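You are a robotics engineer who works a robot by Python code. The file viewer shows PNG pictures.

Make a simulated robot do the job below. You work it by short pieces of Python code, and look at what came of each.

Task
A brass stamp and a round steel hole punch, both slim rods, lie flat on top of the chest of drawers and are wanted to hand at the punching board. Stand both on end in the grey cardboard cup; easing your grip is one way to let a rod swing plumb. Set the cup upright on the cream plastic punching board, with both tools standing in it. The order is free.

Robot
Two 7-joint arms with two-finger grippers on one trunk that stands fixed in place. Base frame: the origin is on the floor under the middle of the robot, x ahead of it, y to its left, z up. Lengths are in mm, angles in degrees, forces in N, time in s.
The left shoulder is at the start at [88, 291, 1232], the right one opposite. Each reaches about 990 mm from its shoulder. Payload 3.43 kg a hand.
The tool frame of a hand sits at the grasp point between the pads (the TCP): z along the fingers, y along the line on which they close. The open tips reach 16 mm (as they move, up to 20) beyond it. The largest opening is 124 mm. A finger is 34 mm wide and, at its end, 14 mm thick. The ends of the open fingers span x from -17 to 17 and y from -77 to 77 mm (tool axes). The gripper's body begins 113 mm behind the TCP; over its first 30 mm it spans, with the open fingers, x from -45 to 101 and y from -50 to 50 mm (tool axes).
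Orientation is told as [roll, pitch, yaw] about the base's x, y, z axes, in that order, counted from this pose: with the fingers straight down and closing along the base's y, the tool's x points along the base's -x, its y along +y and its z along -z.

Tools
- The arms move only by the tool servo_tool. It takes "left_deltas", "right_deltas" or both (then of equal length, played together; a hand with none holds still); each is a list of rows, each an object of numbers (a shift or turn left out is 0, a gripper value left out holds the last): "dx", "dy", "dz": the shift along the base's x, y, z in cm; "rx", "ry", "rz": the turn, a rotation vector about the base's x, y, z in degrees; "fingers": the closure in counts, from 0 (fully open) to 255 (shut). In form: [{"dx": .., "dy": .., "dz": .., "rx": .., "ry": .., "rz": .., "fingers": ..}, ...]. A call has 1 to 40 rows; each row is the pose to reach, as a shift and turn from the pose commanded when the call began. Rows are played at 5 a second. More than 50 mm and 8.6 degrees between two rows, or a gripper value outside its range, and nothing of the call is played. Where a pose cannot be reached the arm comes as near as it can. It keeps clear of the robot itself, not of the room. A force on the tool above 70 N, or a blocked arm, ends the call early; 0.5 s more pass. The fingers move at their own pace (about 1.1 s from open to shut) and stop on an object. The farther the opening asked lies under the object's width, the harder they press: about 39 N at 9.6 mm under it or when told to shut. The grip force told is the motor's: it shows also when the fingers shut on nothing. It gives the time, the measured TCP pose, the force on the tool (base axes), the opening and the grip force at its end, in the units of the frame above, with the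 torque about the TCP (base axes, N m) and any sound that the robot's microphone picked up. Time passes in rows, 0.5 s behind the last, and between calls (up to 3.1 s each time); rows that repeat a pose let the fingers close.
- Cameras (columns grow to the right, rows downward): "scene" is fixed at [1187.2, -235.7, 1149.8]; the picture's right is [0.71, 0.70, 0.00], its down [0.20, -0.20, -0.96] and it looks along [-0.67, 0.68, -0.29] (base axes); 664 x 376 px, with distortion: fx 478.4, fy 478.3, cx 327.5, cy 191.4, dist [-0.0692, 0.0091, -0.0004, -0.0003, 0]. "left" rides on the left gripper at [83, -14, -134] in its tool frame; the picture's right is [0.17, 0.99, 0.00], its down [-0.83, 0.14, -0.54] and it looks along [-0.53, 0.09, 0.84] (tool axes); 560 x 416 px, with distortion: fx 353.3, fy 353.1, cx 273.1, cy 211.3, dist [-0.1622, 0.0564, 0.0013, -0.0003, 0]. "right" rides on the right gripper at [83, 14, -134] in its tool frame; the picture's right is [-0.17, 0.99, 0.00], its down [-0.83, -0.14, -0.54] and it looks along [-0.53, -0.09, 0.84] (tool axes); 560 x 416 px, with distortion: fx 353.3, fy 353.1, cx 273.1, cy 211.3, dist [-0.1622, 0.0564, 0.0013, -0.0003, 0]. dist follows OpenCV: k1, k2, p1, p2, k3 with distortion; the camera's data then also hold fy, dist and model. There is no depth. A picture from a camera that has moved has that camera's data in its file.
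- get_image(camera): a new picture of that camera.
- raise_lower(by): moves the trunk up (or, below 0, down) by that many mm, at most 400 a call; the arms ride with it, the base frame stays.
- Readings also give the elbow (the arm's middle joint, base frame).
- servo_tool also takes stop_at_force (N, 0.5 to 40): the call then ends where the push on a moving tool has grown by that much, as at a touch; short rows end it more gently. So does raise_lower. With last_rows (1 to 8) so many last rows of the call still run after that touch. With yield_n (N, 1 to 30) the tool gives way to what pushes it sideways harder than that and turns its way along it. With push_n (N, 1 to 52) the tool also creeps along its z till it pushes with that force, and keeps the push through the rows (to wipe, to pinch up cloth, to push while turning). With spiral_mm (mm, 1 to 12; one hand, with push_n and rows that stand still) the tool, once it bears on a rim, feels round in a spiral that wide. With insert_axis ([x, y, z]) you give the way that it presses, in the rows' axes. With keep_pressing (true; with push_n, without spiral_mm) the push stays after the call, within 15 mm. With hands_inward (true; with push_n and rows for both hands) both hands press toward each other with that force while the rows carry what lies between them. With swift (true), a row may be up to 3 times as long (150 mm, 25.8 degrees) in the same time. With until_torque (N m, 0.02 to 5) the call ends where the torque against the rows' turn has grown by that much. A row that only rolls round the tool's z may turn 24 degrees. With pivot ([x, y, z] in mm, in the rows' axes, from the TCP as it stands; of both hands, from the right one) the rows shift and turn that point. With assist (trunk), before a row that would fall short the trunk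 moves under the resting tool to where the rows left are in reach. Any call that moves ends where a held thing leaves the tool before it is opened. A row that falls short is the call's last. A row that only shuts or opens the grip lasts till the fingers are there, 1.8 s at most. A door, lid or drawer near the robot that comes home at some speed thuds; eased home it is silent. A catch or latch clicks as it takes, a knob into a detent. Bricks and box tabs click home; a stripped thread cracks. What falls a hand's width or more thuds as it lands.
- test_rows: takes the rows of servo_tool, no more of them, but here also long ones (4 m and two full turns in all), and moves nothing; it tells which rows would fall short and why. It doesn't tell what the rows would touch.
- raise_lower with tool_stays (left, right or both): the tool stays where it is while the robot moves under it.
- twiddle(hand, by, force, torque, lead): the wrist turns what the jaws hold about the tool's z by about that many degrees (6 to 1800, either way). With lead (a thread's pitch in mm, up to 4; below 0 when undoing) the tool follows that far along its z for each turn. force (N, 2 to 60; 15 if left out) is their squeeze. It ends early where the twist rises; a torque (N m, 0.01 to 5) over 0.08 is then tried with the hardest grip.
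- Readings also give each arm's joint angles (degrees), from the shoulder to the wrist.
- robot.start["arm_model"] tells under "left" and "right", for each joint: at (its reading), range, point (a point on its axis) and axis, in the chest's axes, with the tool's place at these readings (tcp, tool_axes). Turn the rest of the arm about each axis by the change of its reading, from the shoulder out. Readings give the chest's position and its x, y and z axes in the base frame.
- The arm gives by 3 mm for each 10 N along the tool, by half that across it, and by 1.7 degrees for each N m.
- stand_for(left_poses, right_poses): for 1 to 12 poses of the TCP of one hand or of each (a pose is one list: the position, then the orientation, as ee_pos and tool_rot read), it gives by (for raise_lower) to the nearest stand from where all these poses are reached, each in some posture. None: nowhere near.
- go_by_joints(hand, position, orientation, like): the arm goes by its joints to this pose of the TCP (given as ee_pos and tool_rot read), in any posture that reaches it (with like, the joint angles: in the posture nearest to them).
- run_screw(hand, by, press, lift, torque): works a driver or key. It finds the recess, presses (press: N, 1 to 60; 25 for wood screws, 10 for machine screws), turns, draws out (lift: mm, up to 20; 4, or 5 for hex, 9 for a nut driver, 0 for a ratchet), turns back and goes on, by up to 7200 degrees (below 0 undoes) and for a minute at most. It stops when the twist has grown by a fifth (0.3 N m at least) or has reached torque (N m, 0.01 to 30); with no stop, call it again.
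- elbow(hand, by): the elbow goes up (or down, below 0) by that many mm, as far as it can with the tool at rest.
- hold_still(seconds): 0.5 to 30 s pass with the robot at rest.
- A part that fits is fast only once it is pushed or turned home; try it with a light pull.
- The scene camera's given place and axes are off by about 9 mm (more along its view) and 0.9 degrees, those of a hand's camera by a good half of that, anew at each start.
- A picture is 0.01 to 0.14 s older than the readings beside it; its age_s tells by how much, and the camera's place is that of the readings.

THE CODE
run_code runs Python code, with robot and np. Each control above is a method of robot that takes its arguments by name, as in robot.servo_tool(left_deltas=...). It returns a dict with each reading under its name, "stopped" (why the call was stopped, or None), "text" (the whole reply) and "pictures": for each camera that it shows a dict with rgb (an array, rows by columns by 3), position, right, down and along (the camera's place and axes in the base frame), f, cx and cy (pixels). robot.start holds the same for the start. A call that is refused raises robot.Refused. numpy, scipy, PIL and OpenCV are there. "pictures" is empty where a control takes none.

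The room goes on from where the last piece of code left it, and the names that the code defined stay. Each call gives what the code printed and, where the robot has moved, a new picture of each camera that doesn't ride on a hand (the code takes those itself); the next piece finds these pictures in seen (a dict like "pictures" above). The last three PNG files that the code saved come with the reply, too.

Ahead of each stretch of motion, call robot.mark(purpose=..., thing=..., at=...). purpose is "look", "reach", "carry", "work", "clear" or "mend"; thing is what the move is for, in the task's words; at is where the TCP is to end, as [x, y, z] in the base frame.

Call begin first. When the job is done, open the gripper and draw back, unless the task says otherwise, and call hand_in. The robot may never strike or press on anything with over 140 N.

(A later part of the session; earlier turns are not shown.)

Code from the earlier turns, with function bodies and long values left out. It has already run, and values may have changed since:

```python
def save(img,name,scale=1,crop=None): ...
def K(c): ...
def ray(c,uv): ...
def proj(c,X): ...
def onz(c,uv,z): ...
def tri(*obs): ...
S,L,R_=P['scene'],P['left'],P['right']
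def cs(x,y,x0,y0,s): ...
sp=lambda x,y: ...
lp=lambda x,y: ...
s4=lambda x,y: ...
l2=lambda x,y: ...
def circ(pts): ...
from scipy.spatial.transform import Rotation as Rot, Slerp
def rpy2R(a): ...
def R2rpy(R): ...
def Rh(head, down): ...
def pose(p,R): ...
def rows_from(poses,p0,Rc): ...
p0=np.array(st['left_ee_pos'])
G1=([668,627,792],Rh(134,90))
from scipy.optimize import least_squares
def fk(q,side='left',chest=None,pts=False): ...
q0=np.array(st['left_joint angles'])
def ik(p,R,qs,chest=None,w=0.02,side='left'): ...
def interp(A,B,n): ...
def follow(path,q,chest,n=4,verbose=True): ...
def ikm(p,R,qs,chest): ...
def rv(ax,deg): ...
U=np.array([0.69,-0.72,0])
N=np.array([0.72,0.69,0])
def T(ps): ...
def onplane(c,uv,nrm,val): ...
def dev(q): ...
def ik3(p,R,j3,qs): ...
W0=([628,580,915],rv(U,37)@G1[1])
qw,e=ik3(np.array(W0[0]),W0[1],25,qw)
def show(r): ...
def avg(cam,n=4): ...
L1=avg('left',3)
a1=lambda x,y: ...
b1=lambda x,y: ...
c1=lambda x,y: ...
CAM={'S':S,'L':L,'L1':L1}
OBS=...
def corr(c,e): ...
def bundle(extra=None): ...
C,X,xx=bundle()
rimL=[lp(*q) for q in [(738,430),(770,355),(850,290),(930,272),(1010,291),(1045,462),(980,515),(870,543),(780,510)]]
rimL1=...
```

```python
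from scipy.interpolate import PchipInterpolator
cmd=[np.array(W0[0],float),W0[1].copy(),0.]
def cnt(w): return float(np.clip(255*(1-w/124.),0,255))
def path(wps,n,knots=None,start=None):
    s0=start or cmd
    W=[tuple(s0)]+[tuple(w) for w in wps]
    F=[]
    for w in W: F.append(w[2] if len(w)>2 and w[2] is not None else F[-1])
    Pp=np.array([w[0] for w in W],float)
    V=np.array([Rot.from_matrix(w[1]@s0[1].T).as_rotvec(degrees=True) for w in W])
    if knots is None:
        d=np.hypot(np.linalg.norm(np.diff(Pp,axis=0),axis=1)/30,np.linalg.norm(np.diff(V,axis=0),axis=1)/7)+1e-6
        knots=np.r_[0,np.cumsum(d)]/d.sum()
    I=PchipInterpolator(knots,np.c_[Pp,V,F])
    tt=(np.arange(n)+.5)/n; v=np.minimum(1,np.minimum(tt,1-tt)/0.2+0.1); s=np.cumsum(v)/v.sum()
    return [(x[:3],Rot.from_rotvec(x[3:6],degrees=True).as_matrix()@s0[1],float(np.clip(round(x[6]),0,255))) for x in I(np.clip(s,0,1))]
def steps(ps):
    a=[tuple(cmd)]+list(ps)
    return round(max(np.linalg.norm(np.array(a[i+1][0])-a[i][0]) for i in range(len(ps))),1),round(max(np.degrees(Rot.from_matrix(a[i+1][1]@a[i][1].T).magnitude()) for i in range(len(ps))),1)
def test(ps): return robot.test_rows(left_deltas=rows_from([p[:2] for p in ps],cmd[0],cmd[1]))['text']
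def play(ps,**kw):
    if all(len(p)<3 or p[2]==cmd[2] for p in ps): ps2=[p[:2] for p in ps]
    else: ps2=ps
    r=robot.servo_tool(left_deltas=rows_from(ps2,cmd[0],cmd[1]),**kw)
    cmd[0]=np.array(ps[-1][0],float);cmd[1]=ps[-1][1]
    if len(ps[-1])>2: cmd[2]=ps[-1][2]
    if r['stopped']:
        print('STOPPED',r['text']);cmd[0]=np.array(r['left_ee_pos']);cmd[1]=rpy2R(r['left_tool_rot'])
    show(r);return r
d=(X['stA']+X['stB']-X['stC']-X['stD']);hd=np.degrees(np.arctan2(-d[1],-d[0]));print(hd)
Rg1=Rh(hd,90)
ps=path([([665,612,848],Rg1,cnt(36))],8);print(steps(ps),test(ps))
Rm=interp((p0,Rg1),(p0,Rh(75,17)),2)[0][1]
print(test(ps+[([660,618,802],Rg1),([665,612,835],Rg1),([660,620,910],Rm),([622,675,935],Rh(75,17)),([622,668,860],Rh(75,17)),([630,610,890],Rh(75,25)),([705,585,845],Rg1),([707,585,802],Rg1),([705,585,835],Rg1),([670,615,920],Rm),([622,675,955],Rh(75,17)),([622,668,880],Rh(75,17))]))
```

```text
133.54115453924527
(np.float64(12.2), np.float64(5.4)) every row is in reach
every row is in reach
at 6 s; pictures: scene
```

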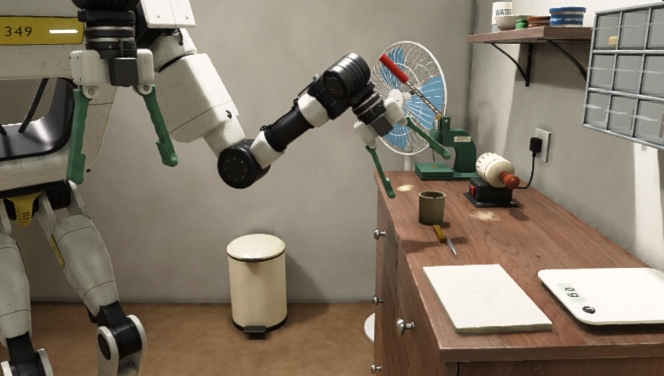

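```python
robot.mark(purpose='reach',thing='brass stamp',at=[665,612,848])
r=play(ps)
L2=avg('left',3);S2=avg('scene',3);r2=r
save(L2['rgb'],'l.png',2);save(S2['rgb'],'s.png',7,(390,120,500,270))
```

```text
stopped: None t 8.0
   left_ee_pos [665.1, 610.9, 848.6]
   left_tool_rot [-0.3, -0.1, -46.5]
   left_force [0.8, 0.5, -0.3]
   left_torque [-0.01, -0.01, -0.01]
   left_opening 35.5
   left_gripper_force 0.1
   left_joint angles [80.3, 20.8, 30.6, 55.5, -32.3, -109.7, -50.7]
   left_elbow [369.3, 443.4, 1017.3]
   chest position [70.4, -0.2, 1242.4]
at 8 s; pictures: scene, l.png, s.png
```

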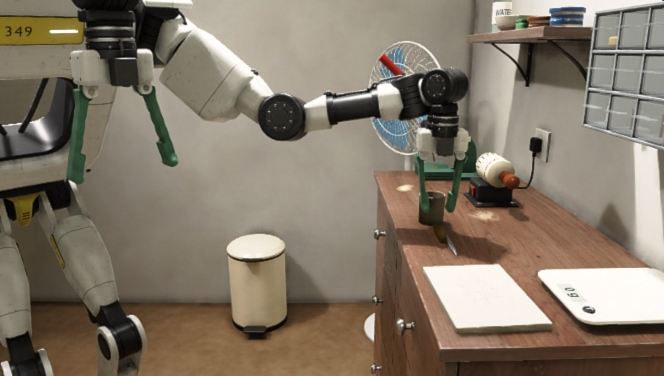

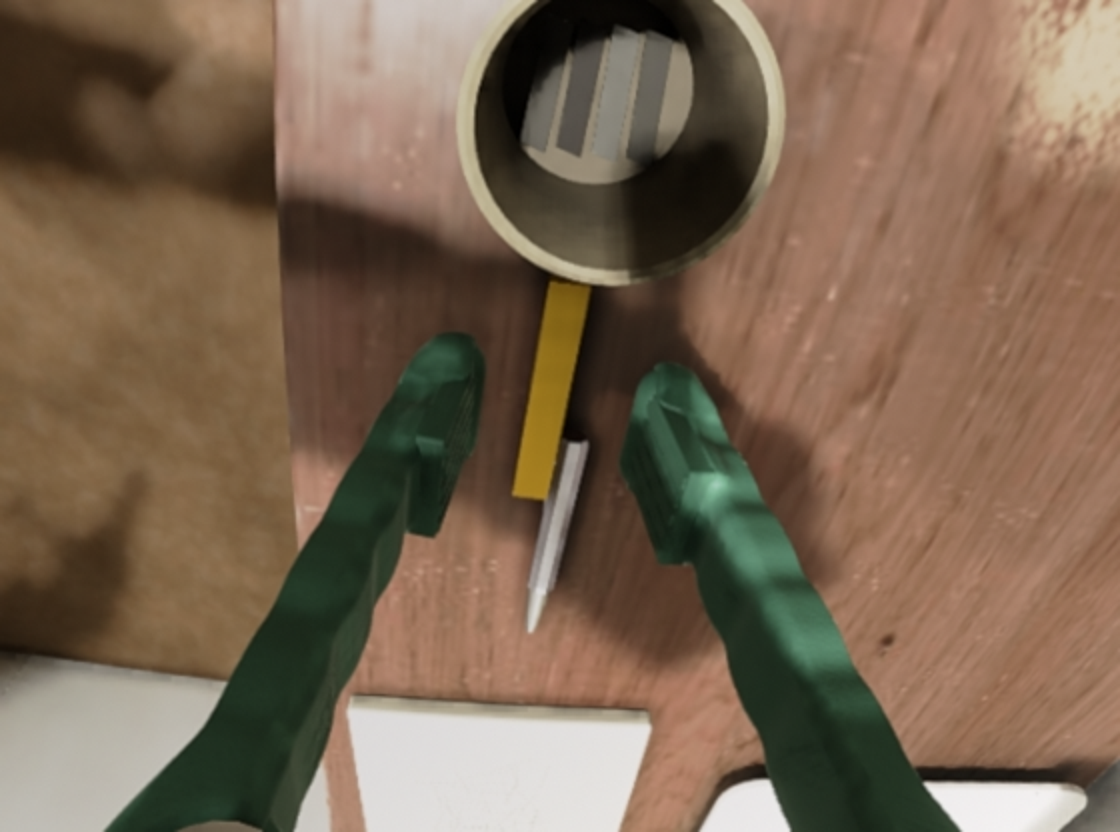

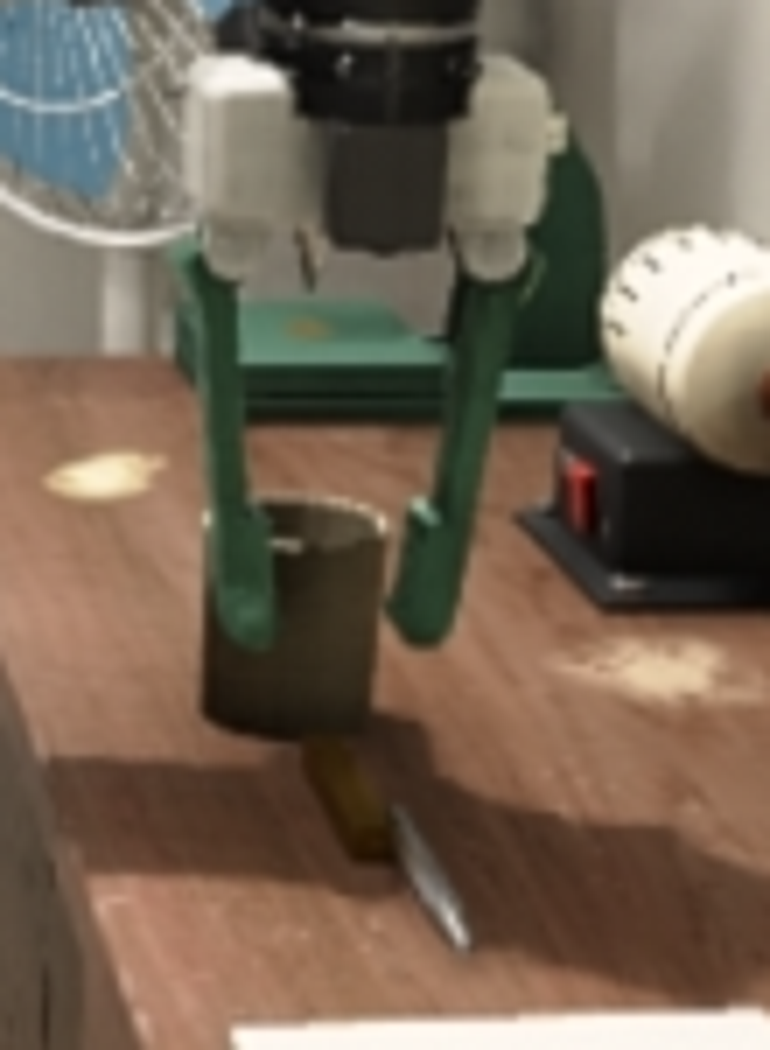

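```python
g=lambda im,gm=0.6:255*(np.asarray(im)/255.)**gm
save(g(L2['rgb']),'a.png',6,(220,0,400,160))
save(g(L2['rgb'],.8),'b.png',6,(190,130,380,330))
save(L2['rgb'],'c.png',4,(160,300,480,416))
```

```text
at 8 s; pictures: a.png, b.png, c.png
```

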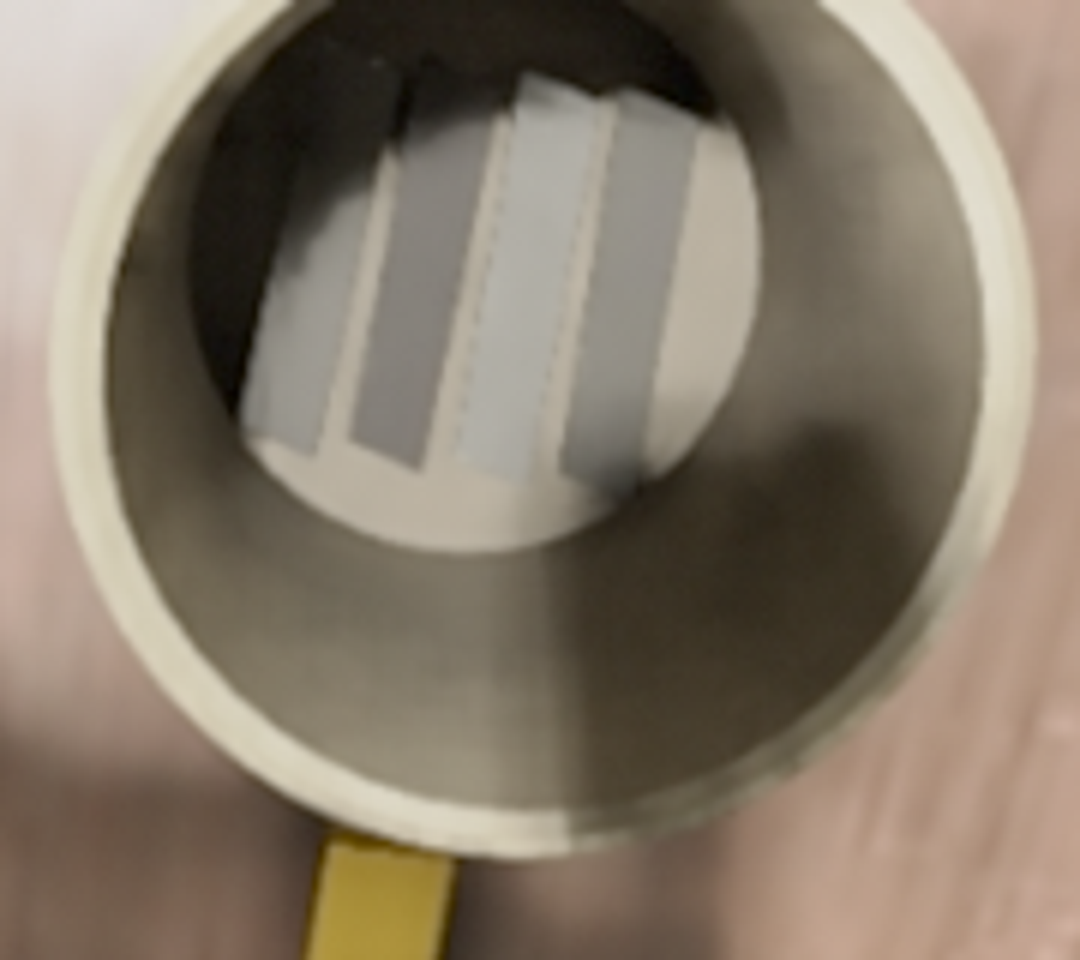

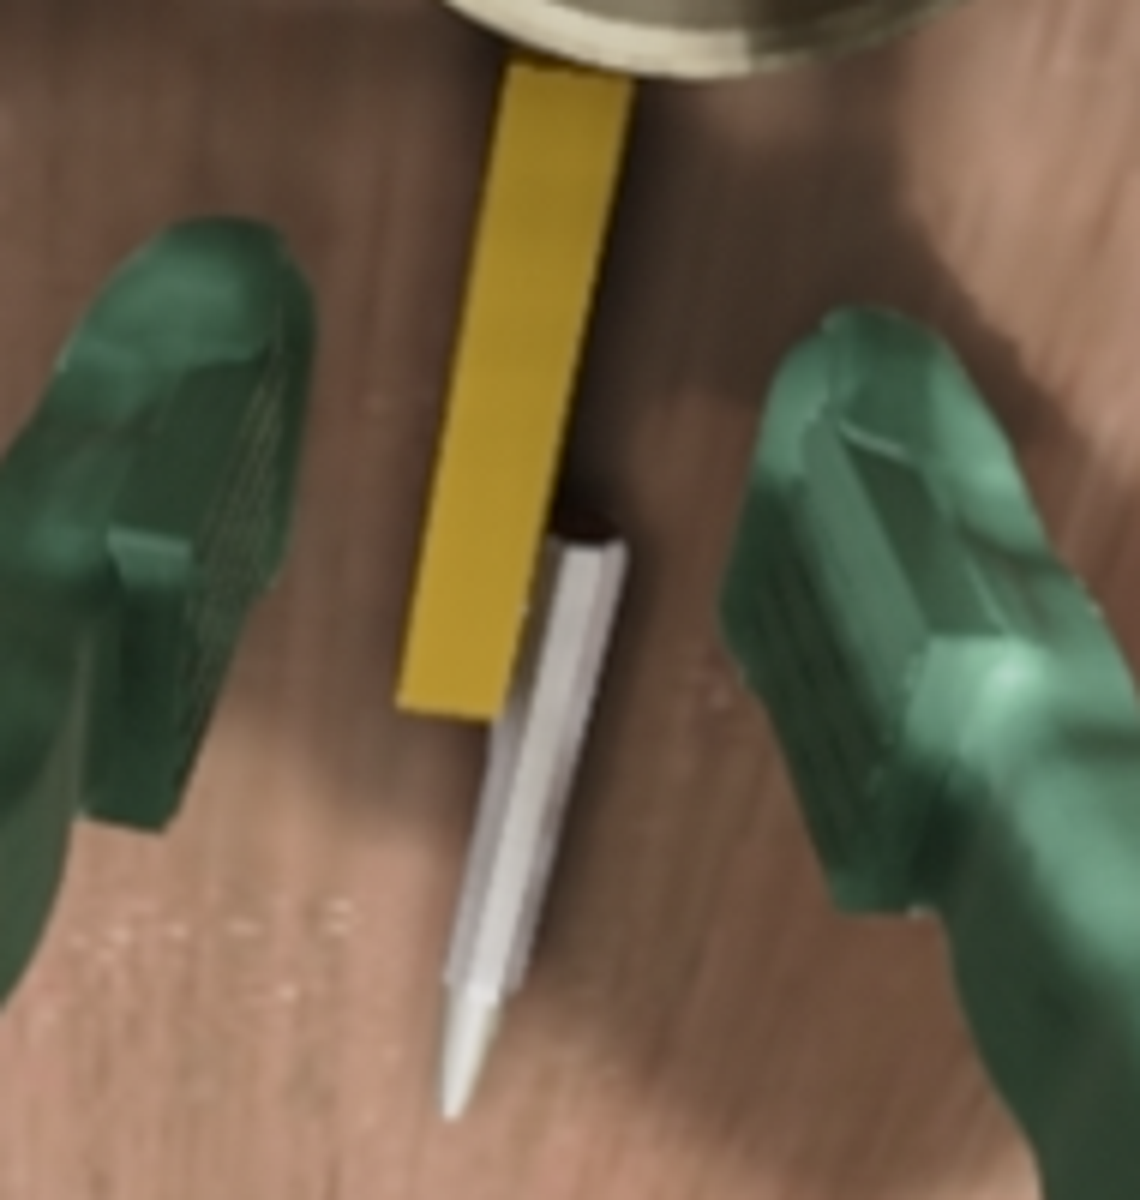

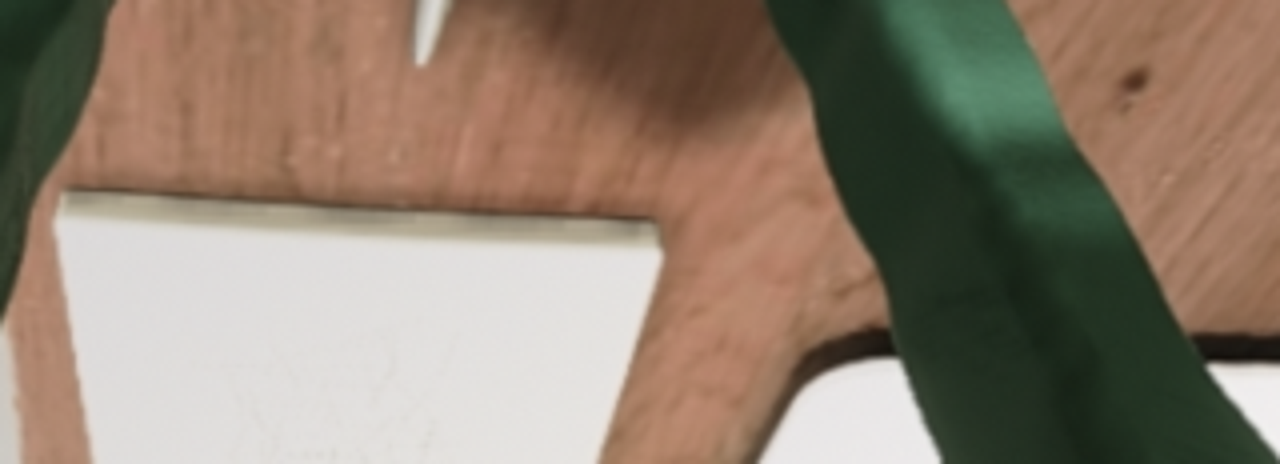

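```python
a2=lambda x,y:cs(x,y,220,0,6); b2=lambda x,y:cs(x,y,190,130,6); c2=lambda x,y:cs(x,y,160,300,4); s7=lambda x,y:cs(x,y,390,120,7)
CAM['L2']=L2
OBS['tip'].append(('L2',b2(452,1117)));OBS['stA'].append(('L2',b2(397,709)));OBS['stB'].append(('L2',b2(499,722)))
OBS['stC'].append(('L2',b2(507,64)));OBS['stD'].append(('L2',b2(634,80)))
OBS['b1'].append(('L2',c2(56,219)));OBS['b2'].append(('L2',c2(664,254)));OBS['knot'].append(('L2',c2(1135,79)))
OBS['stC'][1]=('L1',a1(250,106))
pairs=[(b2(190,543),b2(930,641)),(b2(108,534),b2(1010,640)),(b2(165,832),b2(840,908))]
T2=(np.array(r2['left_ee_pos']),rpy2R(r2['left_tool_rot']))
def symres(c,T_,pr,out=False):
    p,R=T_;M=np.diag([1,-1,1.]);res=[]
    for a,b in pr:
        o1,d1=ray(c,a);o2,d2=ray(c,b)
        o1=R.T@(o1-p);d1=R.T@d1;o2=M@R.T@(o2-p);d2=M@R.T@d2
        n=np.cross(d1,d2);n/=np.linalg.norm(n);res.append((o1-o2)@n)
        if out:
            t=np.linalg.lstsq(np.c_[d1,-d2],o2-o1,rcond=None)[0];print('sym',(o1+t[0]*d1).round(1),round(res[-1],2))
    return np.array(res)
C,X,xx=bundle()
symres(C['L2'],T2,pairs,True);symres(L2,T2,pairs,True)
print('TCP, tips in scene',(proj(C['S'],[T2[0],T2[0]+T2[1]@[-15,-25,19],T2[0]+T2[1]@[-15,25,19]])+.5-[390,120])*7)
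rimL2=[a2(*q) for q in [(200,0),(90,170),(47,360),(85,570),(220,760),(500,858),(720,810),(920,655),(1038,350),(1000,140),(905,0)]]
for z in (838,842,846): print(z,circ([onz(C['L2'],q,z) for q in rimL2])[:2],circ([onz(C['L1'],q,z) for q in rimL1])[:2],onz(C['S'],sp(273,146),z).round(1))
```

```text
cost 26.754461270673072 57 scene [ 2.63 -2.96  4.39  0.53 -0.62  0.38] hand [-4.58 -4.56  2.64 -0.29  0.09  0.52] [1.35 1.31 1.9  0.15 0.15 0.19]
tip [768.2 520.3 787.8] [1.4 1.2 1.3]
stA [705.7 562.2 793.6] [1.2 1.2 1.3]
stB [713.5 569.9 793.6] [1.3 1.2 1.3]
stC [652.5 617.6 793.6] [1.3 1.4 1.3]
stD [660.8 625.7 793.5] [1.3 1.4 1.3]
stE [705.7 562.3 782.1] [1.2 1.2 1.4]
b1 [756.6 426.  792.4] [1.3 1.2 1.3]
b2 [849.4 526.3 792.4] [1.6 1.2 1.3]
b3 [994.8 394.7 792.5] [2.3 1.5 1.3]
b4 [903.8 292.4 792.4] [2.1 1.8 1.3]
btn [1024.6  452.5  800.9] [2.4 1.5 1.5]
knot [877.7 634.4 782. ] [1.9 1.5 1.4]
sym [  6.6 -24.5 -17.7] 0.27
sym [  7.  -29.7 -18.6] -0.56
sym [-17.4 -24.3 -18.9] -0.03
sym [ 26.1 -18.  -52.5] -0.19
sym [ 26.5 -21.7 -53.2] -0.88
sym [  9.5 -17.6 -54.3] -0.4
TCP, tips in scene [[335.56569321 579.10235137]
 [257.87774623 654.24117919]
 [424.65051408 654.86679717]]
838 (array([622.2, 657.5]), np.float64(31.7)) (array([627.6, 662.1]), np.float64(31.5)) [602.7 685.4 838. ]
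842 (array([621.4, 657.6]), np.float64(30.8)) (array([624.7, 660.1]), np.float64(30.8)) [610.1 673.7 842. ]
846 (array([620.6, 657.7]), np.float64(29.9)) (array([621.7, 658.1]), np.float64(30.0)) [617.6 662.1 846. ]
at 8 s; pictures: none, as the robot has not moved
```

```python
def sympts(c,T_,pr):
    p,R=T_;M=np.diag([1,-1,1.]);res=[]
    for a,b in pr:
        o1,d1=ray(c,a);o2,d2=ray(c,b)
        o1=R.T@(o1-p);d1=R.T@d1;o2=M@R.T@(o2-p);d2=M@R.T@d2
        t=np.linalg.lstsq(np.c_[d1,-d2],o2-o1,rcond=None)[0];res.append(o1+t[0]*d1)
    return np.array(res)
def extra(C,X,x):
    c=corr(L2,x[6:12]);s=sympts(c,T2,pairs)
    return [symres(c,T2,pairs)/0.5,[(s[0,0]+s[2,0])/2/1.5]]
C,X,xx=bundle(extra)
EH=xx[6:12].copy();ES=xx[:6].copy()
print(sympts(corr(L2,EH),T2,pairs).round(1))
print('TCP, tips in scene',(proj(C['S'],[T2[0],T2[0]+T2[1]@[-12,-25,19],T2[0]+T2[1]@[-12,25,19]])+.5-[390,120])*7)
for z in (843,845,847): print(z,circ([onz(C['L2'],q,z) for q in rimL2])[:2],circ([onz(C['L1'],q,z) for q in rimL1])[:2],onz(C['S'],sp(273,146),z).round(1))
inner=[a2(*q) for q in [(270,20),(140,190),(105,380),(140,560),(280,740),(500,810),(700,770),(900,610),(984,360),(945,150),(830,5)]]
print('inner',circ([onz(C['L2'],q,845.5) for q in inner]))
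floor=[a2(*q) for q in [(190,250),(245,440),(340,520),(470,552),(600,520),(710,410),(762,260),(735,135),(640,10)]]
floor1=[b1(*q) for q in [(540,120),(543,190),(520,285),(480,352)]]
for z in (784,786,788,790):
    cc=circ([onz(C['L2'],q,z) for q in floor]);print('floor',z,cc[:2],[round(np.linalg.norm(onz(C['L1'],q,z)[:2]-cc[0])-cc[1],1) for q in floor1])
zt=X['knot'][2]
for q in [(545,522),(629,540),(444,978),(521,990),(452,1117)]: print(onz(C['L2'],b2(*q),zt+5).round(1))
```

```text
cost 27.764337841933298 61 scene [ 1.9  -3.2   2.9   0.55 -0.56  0.4 ] hand [-3.56 -4.7   2.06 -0.33  0.05  0.6 ] [0.49 1.28 1.69 0.14 0.15 0.16]
tip [768.6 520.7 788. ] [1.3 1.  1.3]
stA [706.  562.8 793.8] [1.2 0.9 1.2]
stB [713.9 570.5 793.8] [1.2 0.9 1.2]
stC [652.8 618.5 793.8] [1.2 0.9 1.2]
stD [661.2 626.6 793.7] [1.2 0.9 1.2]
stE [706.1 562.9 782.3] [1.2 0.9 1.3]
b1 [756.9 426.2 792.6] [1.2 1.2 1.2]
b2 [850.1 526.6 792.6] [1.4 1.1 1.2]
b3 [995.6 394.5 792.7] [2.  1.5 1.3]
b4 [904.3 292.2 792.6] [1.9 1.8 1.2]
btn [1025.5  452.4  801.2] [2.1 1.5 1.4]
knot [878.6 634.9 782.2] [1.6 1.3 1.4]
[[ 11.1 -23.2 -24.5]
 [ 11.6 -28.1 -25.3]
 [-11.6 -23.  -25.5]]
TCP, tips in scene [[333.06633971 580.43727552]
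 [253.87850298 652.31156861]
 [419.86453796 652.87166551]]
843 (array([621.6, 658.6]), np.float64(30.7)) (array([624.6, 660.8]), np.float64(30.7)) [611.7 672.8 843. ]
845 (array([621.2, 658.6]), np.float64(30.2)) (array([623.1, 659.8]), np.float64(30.4)) [615.4 666.9 845. ]
847 (array([620.8, 658.7]), np.float64(29.8)) (array([621.6, 658.8]), np.float64(30.0)) [619.2 661.  847. ]
inner (array([621.1, 658.8]), np.float64(26.9), array([-0.2, -0. , -0.3,  0. ,  0.5,  0.1, -0.4, -0.2, -0.1,  0.3,  0.2]))
floor 784 (array([621.1, 658.6]), np.float64(24.7)) [np.float64(1.2), np.float64(1.2), np.float64(1.0), np.float64(0.5)]
floor 786 (array([620.8, 658.6]), np.float64(24.5)) [np.float64(0.2), np.float64(0.2), np.float64(-0.1), np.float64(-0.4)]
floor 788 (array([620.5, 658.7]), np.float64(24.2)) [np.float64(-0.8), np.float64(-0.9), np.float64(-1.0), np.float64(-1.1)]
floor 790 (array([620.3, 658.7]), np.float64(24.0)) [np.float64(-1.8), np.float64(-2.0), np.float64(-2.1), np.float64(-2.0)]
[699.4 588.1 787.2]
[706.9 594.  787.2]
[747.8 535.9 787.2]
[755.5 542.4 787.2]
[769.5 520.1 787.2]
at 8 s; pictures: none, as the robot has not moved
```

```python
CUP=np.array([621.0,658.7]);ZT=782.2;ZR=847.;ZF=786.
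gs=np.array([658.6,621.0,803.8])
robot.mark(purpose='reach',thing='brass stamp',at=list(map(float,gs)))
ps=path([([659.5,620,825],Rg1,cnt(28)),(gs,Rg1,cnt(28))],5);print(steps(ps))
ps=[(p[0],p[1],round(cnt(28))) for p in ps]
r3=r=play(ps)
L3=avg('left',3);S3=avg('scene',3)
save(L3['rgb'],'l.png',2);save(S3['rgb'],'s.png',7,(390,120,500,270));save(g(L3['rgb'],.8),'b.png',6,(190,160,380,360))
```

```text
(np.float64(11.1), np.float64(0.0))
stopped: None t 9.3
   left_ee_pos [656.5, 620.3, 802.5]
   left_tool_rot [-0.2, 0.0, -46.5]
   left_force [-0.1, 0.5, -0.1]
   left_torque [-0.01, 0.02, 0.0]
   left_opening 28.5
   left_gripper_force 0.0
   left_joint angles [77.3, 22.3, 29.5, 51.8, -32.0, -103.3, -50.8]
   left_elbow [357.7, 449.3, 1005.9]
   chest position [70.4, -0.2, 1242.4]
at 9 s; pictures: scene, l.png, s.png, b.png
```

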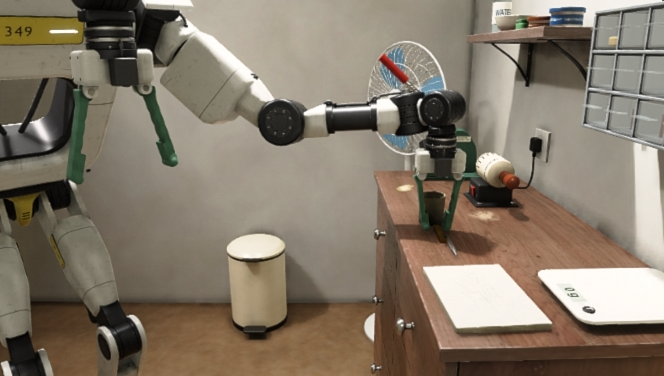

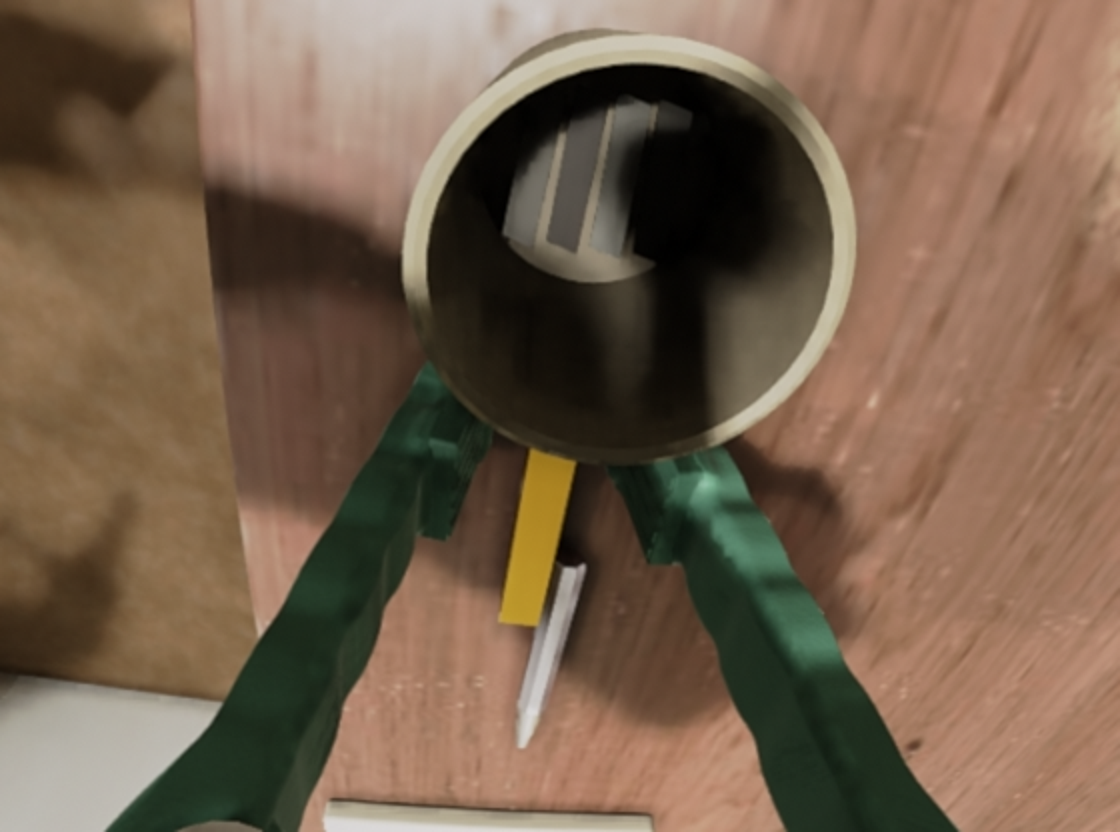

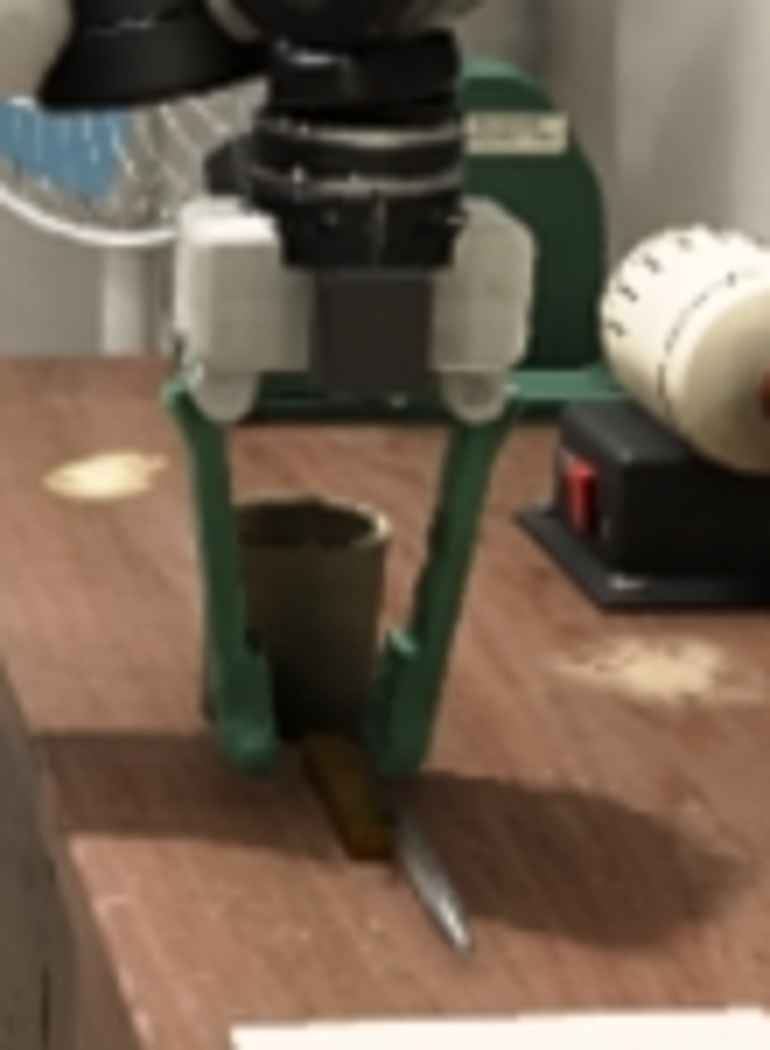

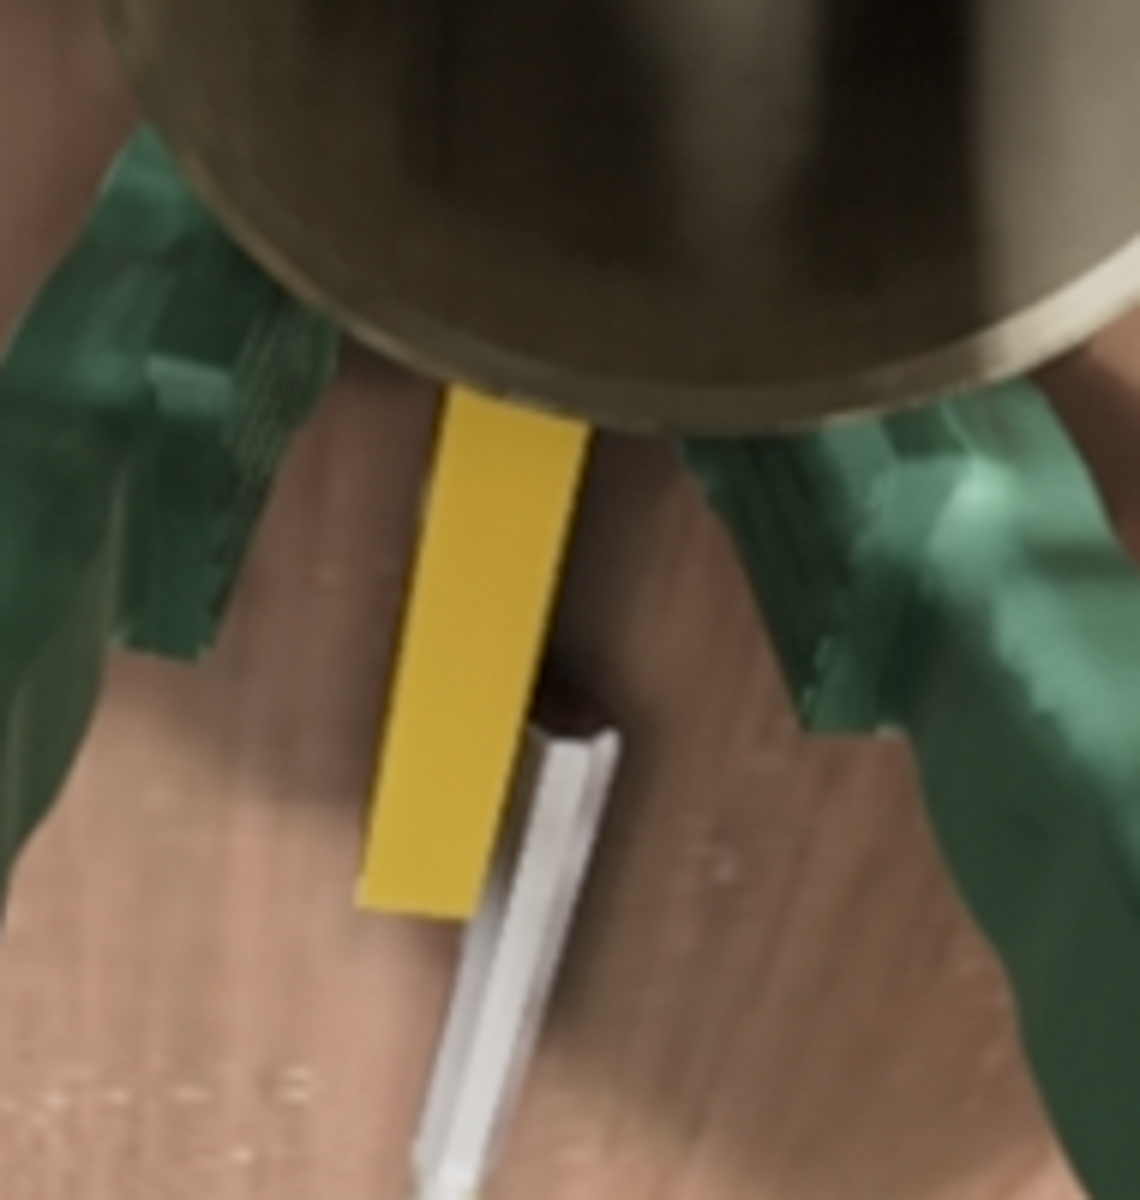

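```python
b3=lambda x,y:cs(x,y,190,160,6)
CAM['L3']=L3
OBS['stA'].append(('L3',b3(357,906)));OBS['stB'].append(('L3',b3(473,920)))
OBS['tip'].append(('L3',l2(521,746)));OBS['knot'].append(('L3',l2(912,745)))
C,X,xx=bundle(extra);print(xx[12:36].reshape(4,6).round(2))
EH=xx[6:12].copy();ES=xx[:6].copy()
T3=(np.array(r3['left_ee_pos']),rpy2R(r3['left_tool_rot']))
c=corr(L3,EH)
for q in [(357,906),(473,920),(446,388),(589,428)]: print((T3[1].T@(onz(c,b3(*q),X['stA'][2])-T3[0])).round(1))
print('tips',[(T3[1].T@(onz(c,b3(*q),T3[0][2]-16)-T3[0])).round(1) for q in [(338,375),(680,445)]])
print(sympts(c,T3,[(b3(232,376),b3(890,461)),(b3(205,661),b3(806,733))]).round(1))
rr=robot.get_image(camera='left');print(rr['text'])
```

```text
cost 30.514696596243244 69 scene [ 1.18 -3.06  0.79  0.53 -0.55  0.37] hand [-3.54 -4.64  0.48 -0.26  0.04  0.56] [0.49 1.27 1.46 0.13 0.14 0.15]
tip [768.7 520.6 787.2] [1.2 1.  1.2]
stA [705.8 562.8 793.1] [1.1 0.9 1.1]
stB [713.9 570.6 793.1] [1.1 0.9 1.1]
stC [652.3 618.8 793.2] [1.1 0.8 1.1]
stD [660.8 627.  793.1] [1.1 0.9 1.1]
stE [705.9 562.9 781.7] [1.1 0.9 1.2]
b1 [756.9 425.7 792.1] [1.2 1.2 1.1]
b2 [850.3 526.7 792.1] [1.3 1.1 1.1]
b3 [996.2 394.2 792.2] [1.8 1.5 1.2]
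b4 [904.7 291.3 792.1] [1.9 1.8 1.2]
btn [1026.1  452.3  800.7] [1.9 1.5 1.3]
knot [878.8 635.4 781.6] [1.4 1.2 1.2]
[[-0.15  0.19 -0.11 -0.04 -0.   -0.07]
 [ 0.1  -0.17 -0.14 -0.01  0.01  0.02]
 [-0.09 -0.38  0.47  0.09 -0.02  0.08]
 [ 0.04  0.28 -0.23 -0.05  0.02 -0.01]]
[-74.7  -4.1   9.4]
[-74.9   7.5   9.3]
[-12.1  -4.4   9.4]
[-14.2   7.8   9.3]
tips [array([-16.8, -13. ,  16. ]), array([-19.5,  17. ,  15.9])]
[[ 12.1 -20.3 -26.9]
 [ -9.2 -20.  -28.8]]
taken
at 9 s; pictures: none, as the robot has not moved
```

```python
ZT=781.6
gs2=cmd[0]+1.1*N+1.0*U+[0,0,0.7]
robot.mark(purpose='reach',thing='brass stamp',at=list(map(float,gs2)))
r4=r=play([(gs2,Rg1,212),(gs2,Rg1,226),(gs2,Rg1,240),(gs2,Rg1,255)])
L4=avg('left',3);S4=avg('scene',3)
save(L4['rgb'],'l.png',2);save(S4['rgb'],'s.png',7,(390,120,500,270))
```

```text
stopped: None t 10.8
   left_ee_pos [659.6, 619.8, 803.1]
   left_tool_rot [-0.2, -0.1, -46.5]
   left_force [-0.2, -0.1, -0.9]
   left_torque [0.0, 0.0, 0.03]
   left_opening 11.2
   left_gripper_force 36.5
   left_joint angles [77.5, 22.4, 29.3, 51.4, -31.9, -103.0, -50.8]
   left_elbow [359.1, 450.7, 1009.6]
   chest position [70.3, -0.3, 1242.4]
at 11 s; pictures: scene, l.png, s.png
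```

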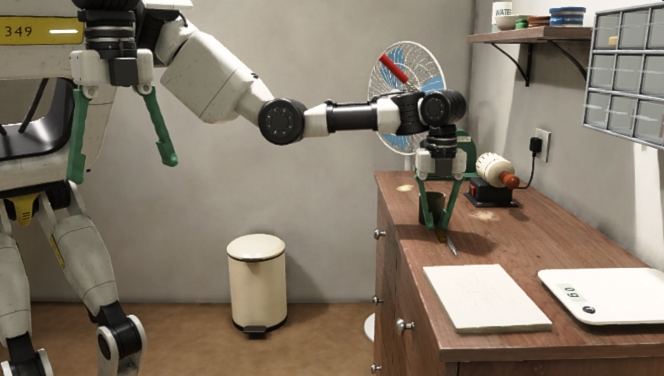

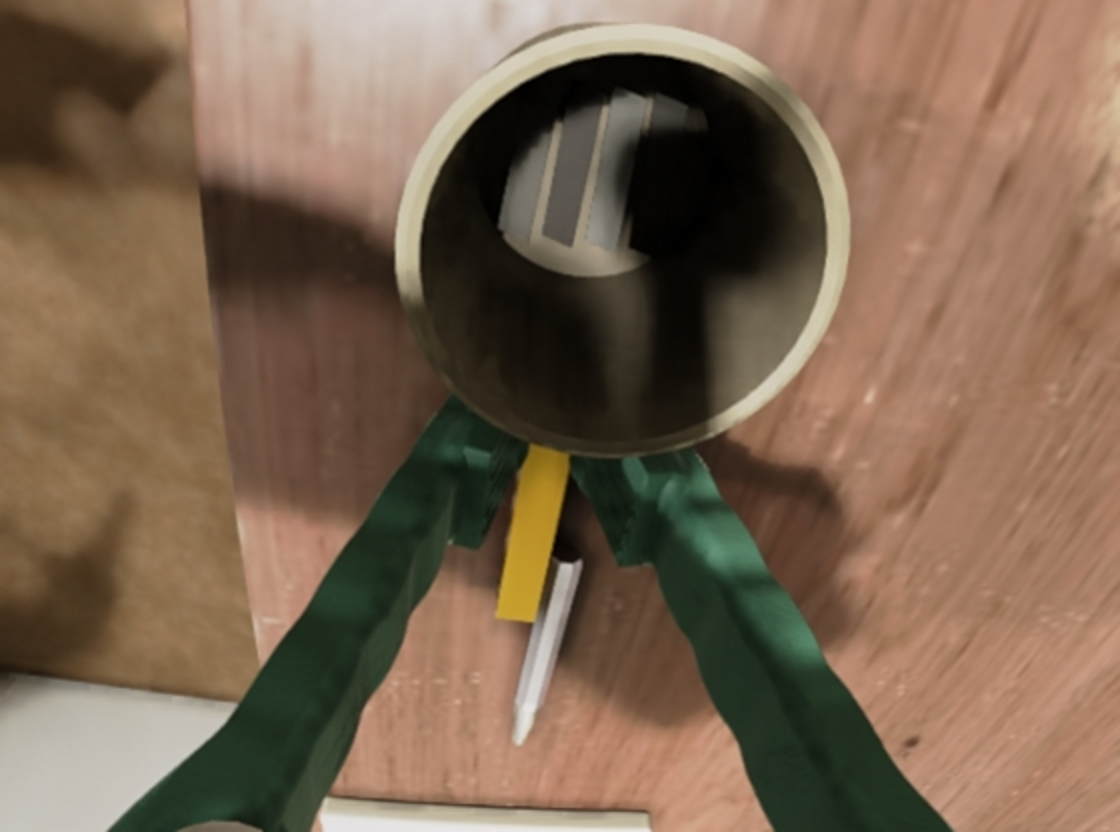

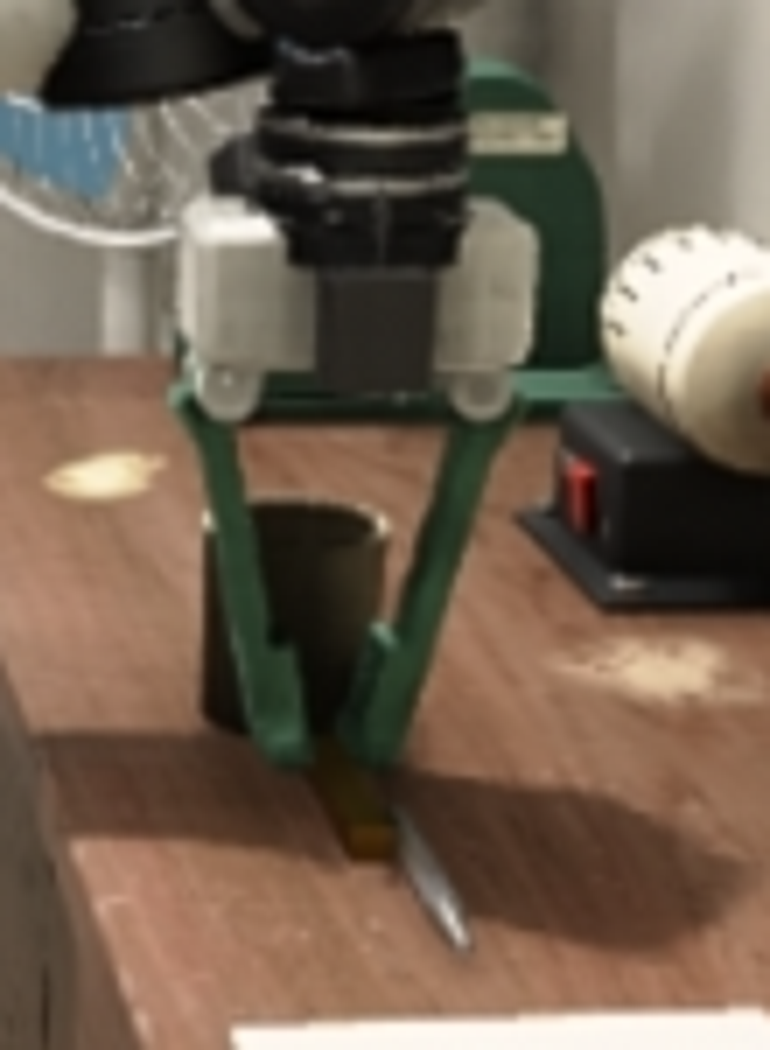

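```python
T4=(np.array(r4['left_ee_pos']),rpy2R(r4['left_tool_rot']))
c=corr(L4,EH)
for q in [(497,617),(535,621)]: print((T4[1].T@(onz(c,l2(*q),793.1)-T4[0])).round(1))
rimL3=[l2(*q) for q in [(402,270),(420,180),(490,88),(630,34),(740,60),(825,140),(856,240),(830,350),(750,428),(610,464),(490,427),(425,352)]]
for z in (845,846,847): print(z,circ([onz(C['L3'],q,z) for q in rimL3])[:2],circ([onz(C['L2'],q,z) for q in rimL2])[:2],circ([onz(C['L1'],q,z) for q in rimL1])[:2])
def handpts(w):
    P_=[]
    for z in np.arange(20,-114,-4.):
        yi=w/2+(34-w/2)*(20-z)/133
        for x in (-17,0,17):
            for y in (yi,yi+5,yi+10,yi+14): P_+= [[x,y,z],[x,-y,z]]
    for x in (-45,0,50,101):
        for y in (-50,0,50):
            for z in (-113,-143): P_.append([x,y,z])
    for z in (-200,-245,-290):
        for a in range(0,360,45): P_.append([55*np.cos(np.radians(a)),55*np.sin(np.radians(a)),z])
    return np.array(P_)
def rodpts(x0,x1,zc,hw): return np.array([[x,y,zc+z] for x in np.linspace(x0,x1,30) for y in(-hw,hw) for z in(-hw,hw)])
def cupdist(Q,cup=None,zb=None):
    cup=CUP if cup is None else cup; zb=ZT if zb is None else zb
    r=np.linalg.norm(Q[:,:2]-cup,axis=1);h=np.clip(Q[:,2],zb,zb+65);rm=26+2.4*(h-zb)/65
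    return np.hypot(np.maximum(abs(r-rm)-1.7,0),Q[:,2]-h).min()
def clear(ps,w,rod=None):
    for p in ps:
        ww=w if w is not None else 124*(1-p[2]/255)
        H=p[0]+handpts(ww)@p[1].T;s=f'{np.round(p[0],1)} hand: cup {cupdist(H):.1f} table {H[:,2].min()-ZT:.1f}'
        if rod is not None:
            Q=p[0]+rod@p[1].T;s+=f' | rod: cup {cupdist(Q):.1f} low {Q[:,2].min():.1f}'
        print(s)
ZR=846.6;ZF=785.5
HS=80.;Ri=Rh(HS,14);dh=np.array([np.cos(np.radians(HS)),np.sin(np.radians(HS)),0])
foot=np.array([-73.2,0,15.8]);rod=rodpts(-73.2,6,15.8,5.75)
p_in=np.r_[CUP,ZF+1.4+6.5]+1.2*dh-Ri@foot
p_over=np.r_[CUP,ZR+12]-8*dh-Ri@foot
print(p_in,p_over)
sl=Slerp([0,1],Rot.from_matrix([Rg1,Ri]));Rs=lambda s:sl(s).as_matrix()
lift=cmd[0]+[0,0,32]+4*U-2*N
psA=path([(lift,Rg1)],3)
psB=path([([663,617,885],Rs(.3)),([650,630,932],Rs(.72)),(p_over,Ri)],17,start=(lift,Rg1,255.))
psAB=path([(lift,Rg1),([663,617,885],Rs(.3)),([650,630,932],Rs(.72)),(p_over,Ri)],20)
print(steps(psAB),test(psAB+[(p_in,Ri)]));clear(psAB+[(p_in,Ri)],11.5,rod)
```

```text
[-71.9  -5.8  10.1]
[-71.8   5.4  10.1]
845 (array([620.9, 659.3]), np.float64(30.5)) (array([620.4, 659.2]), np.float64(30.5)) (array([622.2, 660.2]), np.float64(30.5))
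846 (array([620.6, 659.4]), np.float64(30.1)) (array([620.2, 659.3]), np.float64(30.2)) (array([621.5, 659.7]), np.float64(30.3))
847 (array([620.2, 659.6]), np.float64(29.8)) (array([620. , 659.3]), np.float64(30.0)) (array([620.8, 659.2]), np.float64(30.1))
[621.62131497 662.22365227 868.24801311] [620.02375173 653.16342094 933.44801311]
(np.float64(14.7), np.float64(7.4)) every row is in reach
[660.4 620.  811.2] hand: cup 10.2 table 9.6 | rod: cup 20.9 low 789.7
[660.9 617.9 825. ] hand: cup 11.8 table 23.4 | rod: cup 22.4 low 803.4
[661.5 616.8 839.7] hand: cup 12.5 table 38.0 | rod: cup 23.1 low 818.0
[662.  616.8 852.8] hand: cup 11.3 table 50.1 | rod: cup 22.3 low 828.2
[662.5 616.8 863.3] hand: cup 9.3 table 58.8 | rod: cup 20.2 low 832.9
[662.8 616.9 872. ] hand: cup 11.1 table 65.4 | rod: cup 18.7 low 834.4
[663.  617.  880.1] hand: cup 18.4 table 71.8 | rod: cup 21.6 low 835.5
[662.9 617.1 888.6] hand: cup 27.6 table 79.2 | rod: cup 28.1 low 838.6
[662.2 617.9 897.9] hand: cup 34.1 table 87.8 | rod: cup 36.2 low 843.1
[660.7 619.5 907.5] hand: cup 39.7 table 96.9 | rod: cup 42.4 low 848.1
[658.7 621.6 916.5] hand: cup 44.3 table 105.7 | rod: cup 45.8 low 853.0
[656.2 624.1 924. ] hand: cup 49.7 table 113.5 | rod: cup 45.8 low 857.0
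[653.3 626.9 929.5] hand: cup 54.5 table 119.4 | rod: cup 42.0 low 859.4
[650.2 629.9 932. ] hand: cup 57.6 table 122.6 | rod: cup 34.6 low 859.5
[645.9 633.5 932.5] hand: cup 59.8 table 124.2 | rod: cup 24.0 low 858.2
[639.7 638.4 933. ] hand: cup 62.7 table 125.9 | rod: cup 12.7 low 857.3
[632.2 644.  933.3] hand: cup 64.4 table 127.7 | rod: cup 11.0 low 857.0
[626.2 648.6 933.4] hand: cup 65.2 table 129.1 | rod: cup 14.0 low 857.0
[622.  651.7 933.4] hand: cup 65.5 table 130.1 | rod: cup 16.1 low 857.1
[620.  653.2 933.4] hand: cup 65.7 table 130.5 | rod: cup 18.0 low 857.2
[621.6 662.2 868.2] hand: cup 0.3 table 65.3 | rod: cup 5.4 low 792.0
at 11 s; pictures: scene
```

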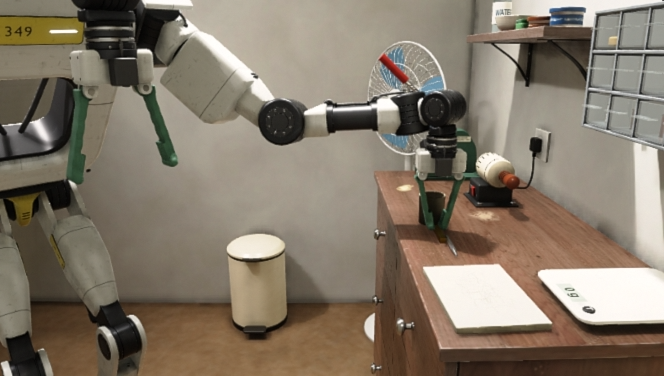

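```python
CUP=np.array([620.5,659.3])
foot=np.array([-71.9,0,15.8]);rod=rodpts(-71.9,7,15.8,5.75)
p_over=np.r_[CUP,ZR+15]-8*dh-Ri@foot
robot.mark(purpose='carry',thing='brass stamp',at=list(map(float,p_over)))
r5=play(psA)
L5=avg('left',2);S5=avg('scene',2)
save(L5['rgb'],'l.png',2);save(S5['rgb'],'s.png',7,(390,120,500,270))
```

```text
stopped: None t 11.8
   left_ee_pos [662.4, 616.9, 836.5]
   left_tool_rot [-0.2, 0.0, -46.5]
   left_force [-0.5, -0.6, -1.5]
   left_torque [0.04, 0.04, 0.02]
   left_opening 11.2
   left_gripper_force 36.5
   left_joint angles [79.4, 21.4, 30.5, 54.6, -32.3, -108.1, -50.9]
   left_elbow [367.7, 447.3, 1014.2]
   chest position [70.4, -0.5, 1242.4]
at 12 s; pictures: scene, l.png, s.png
```

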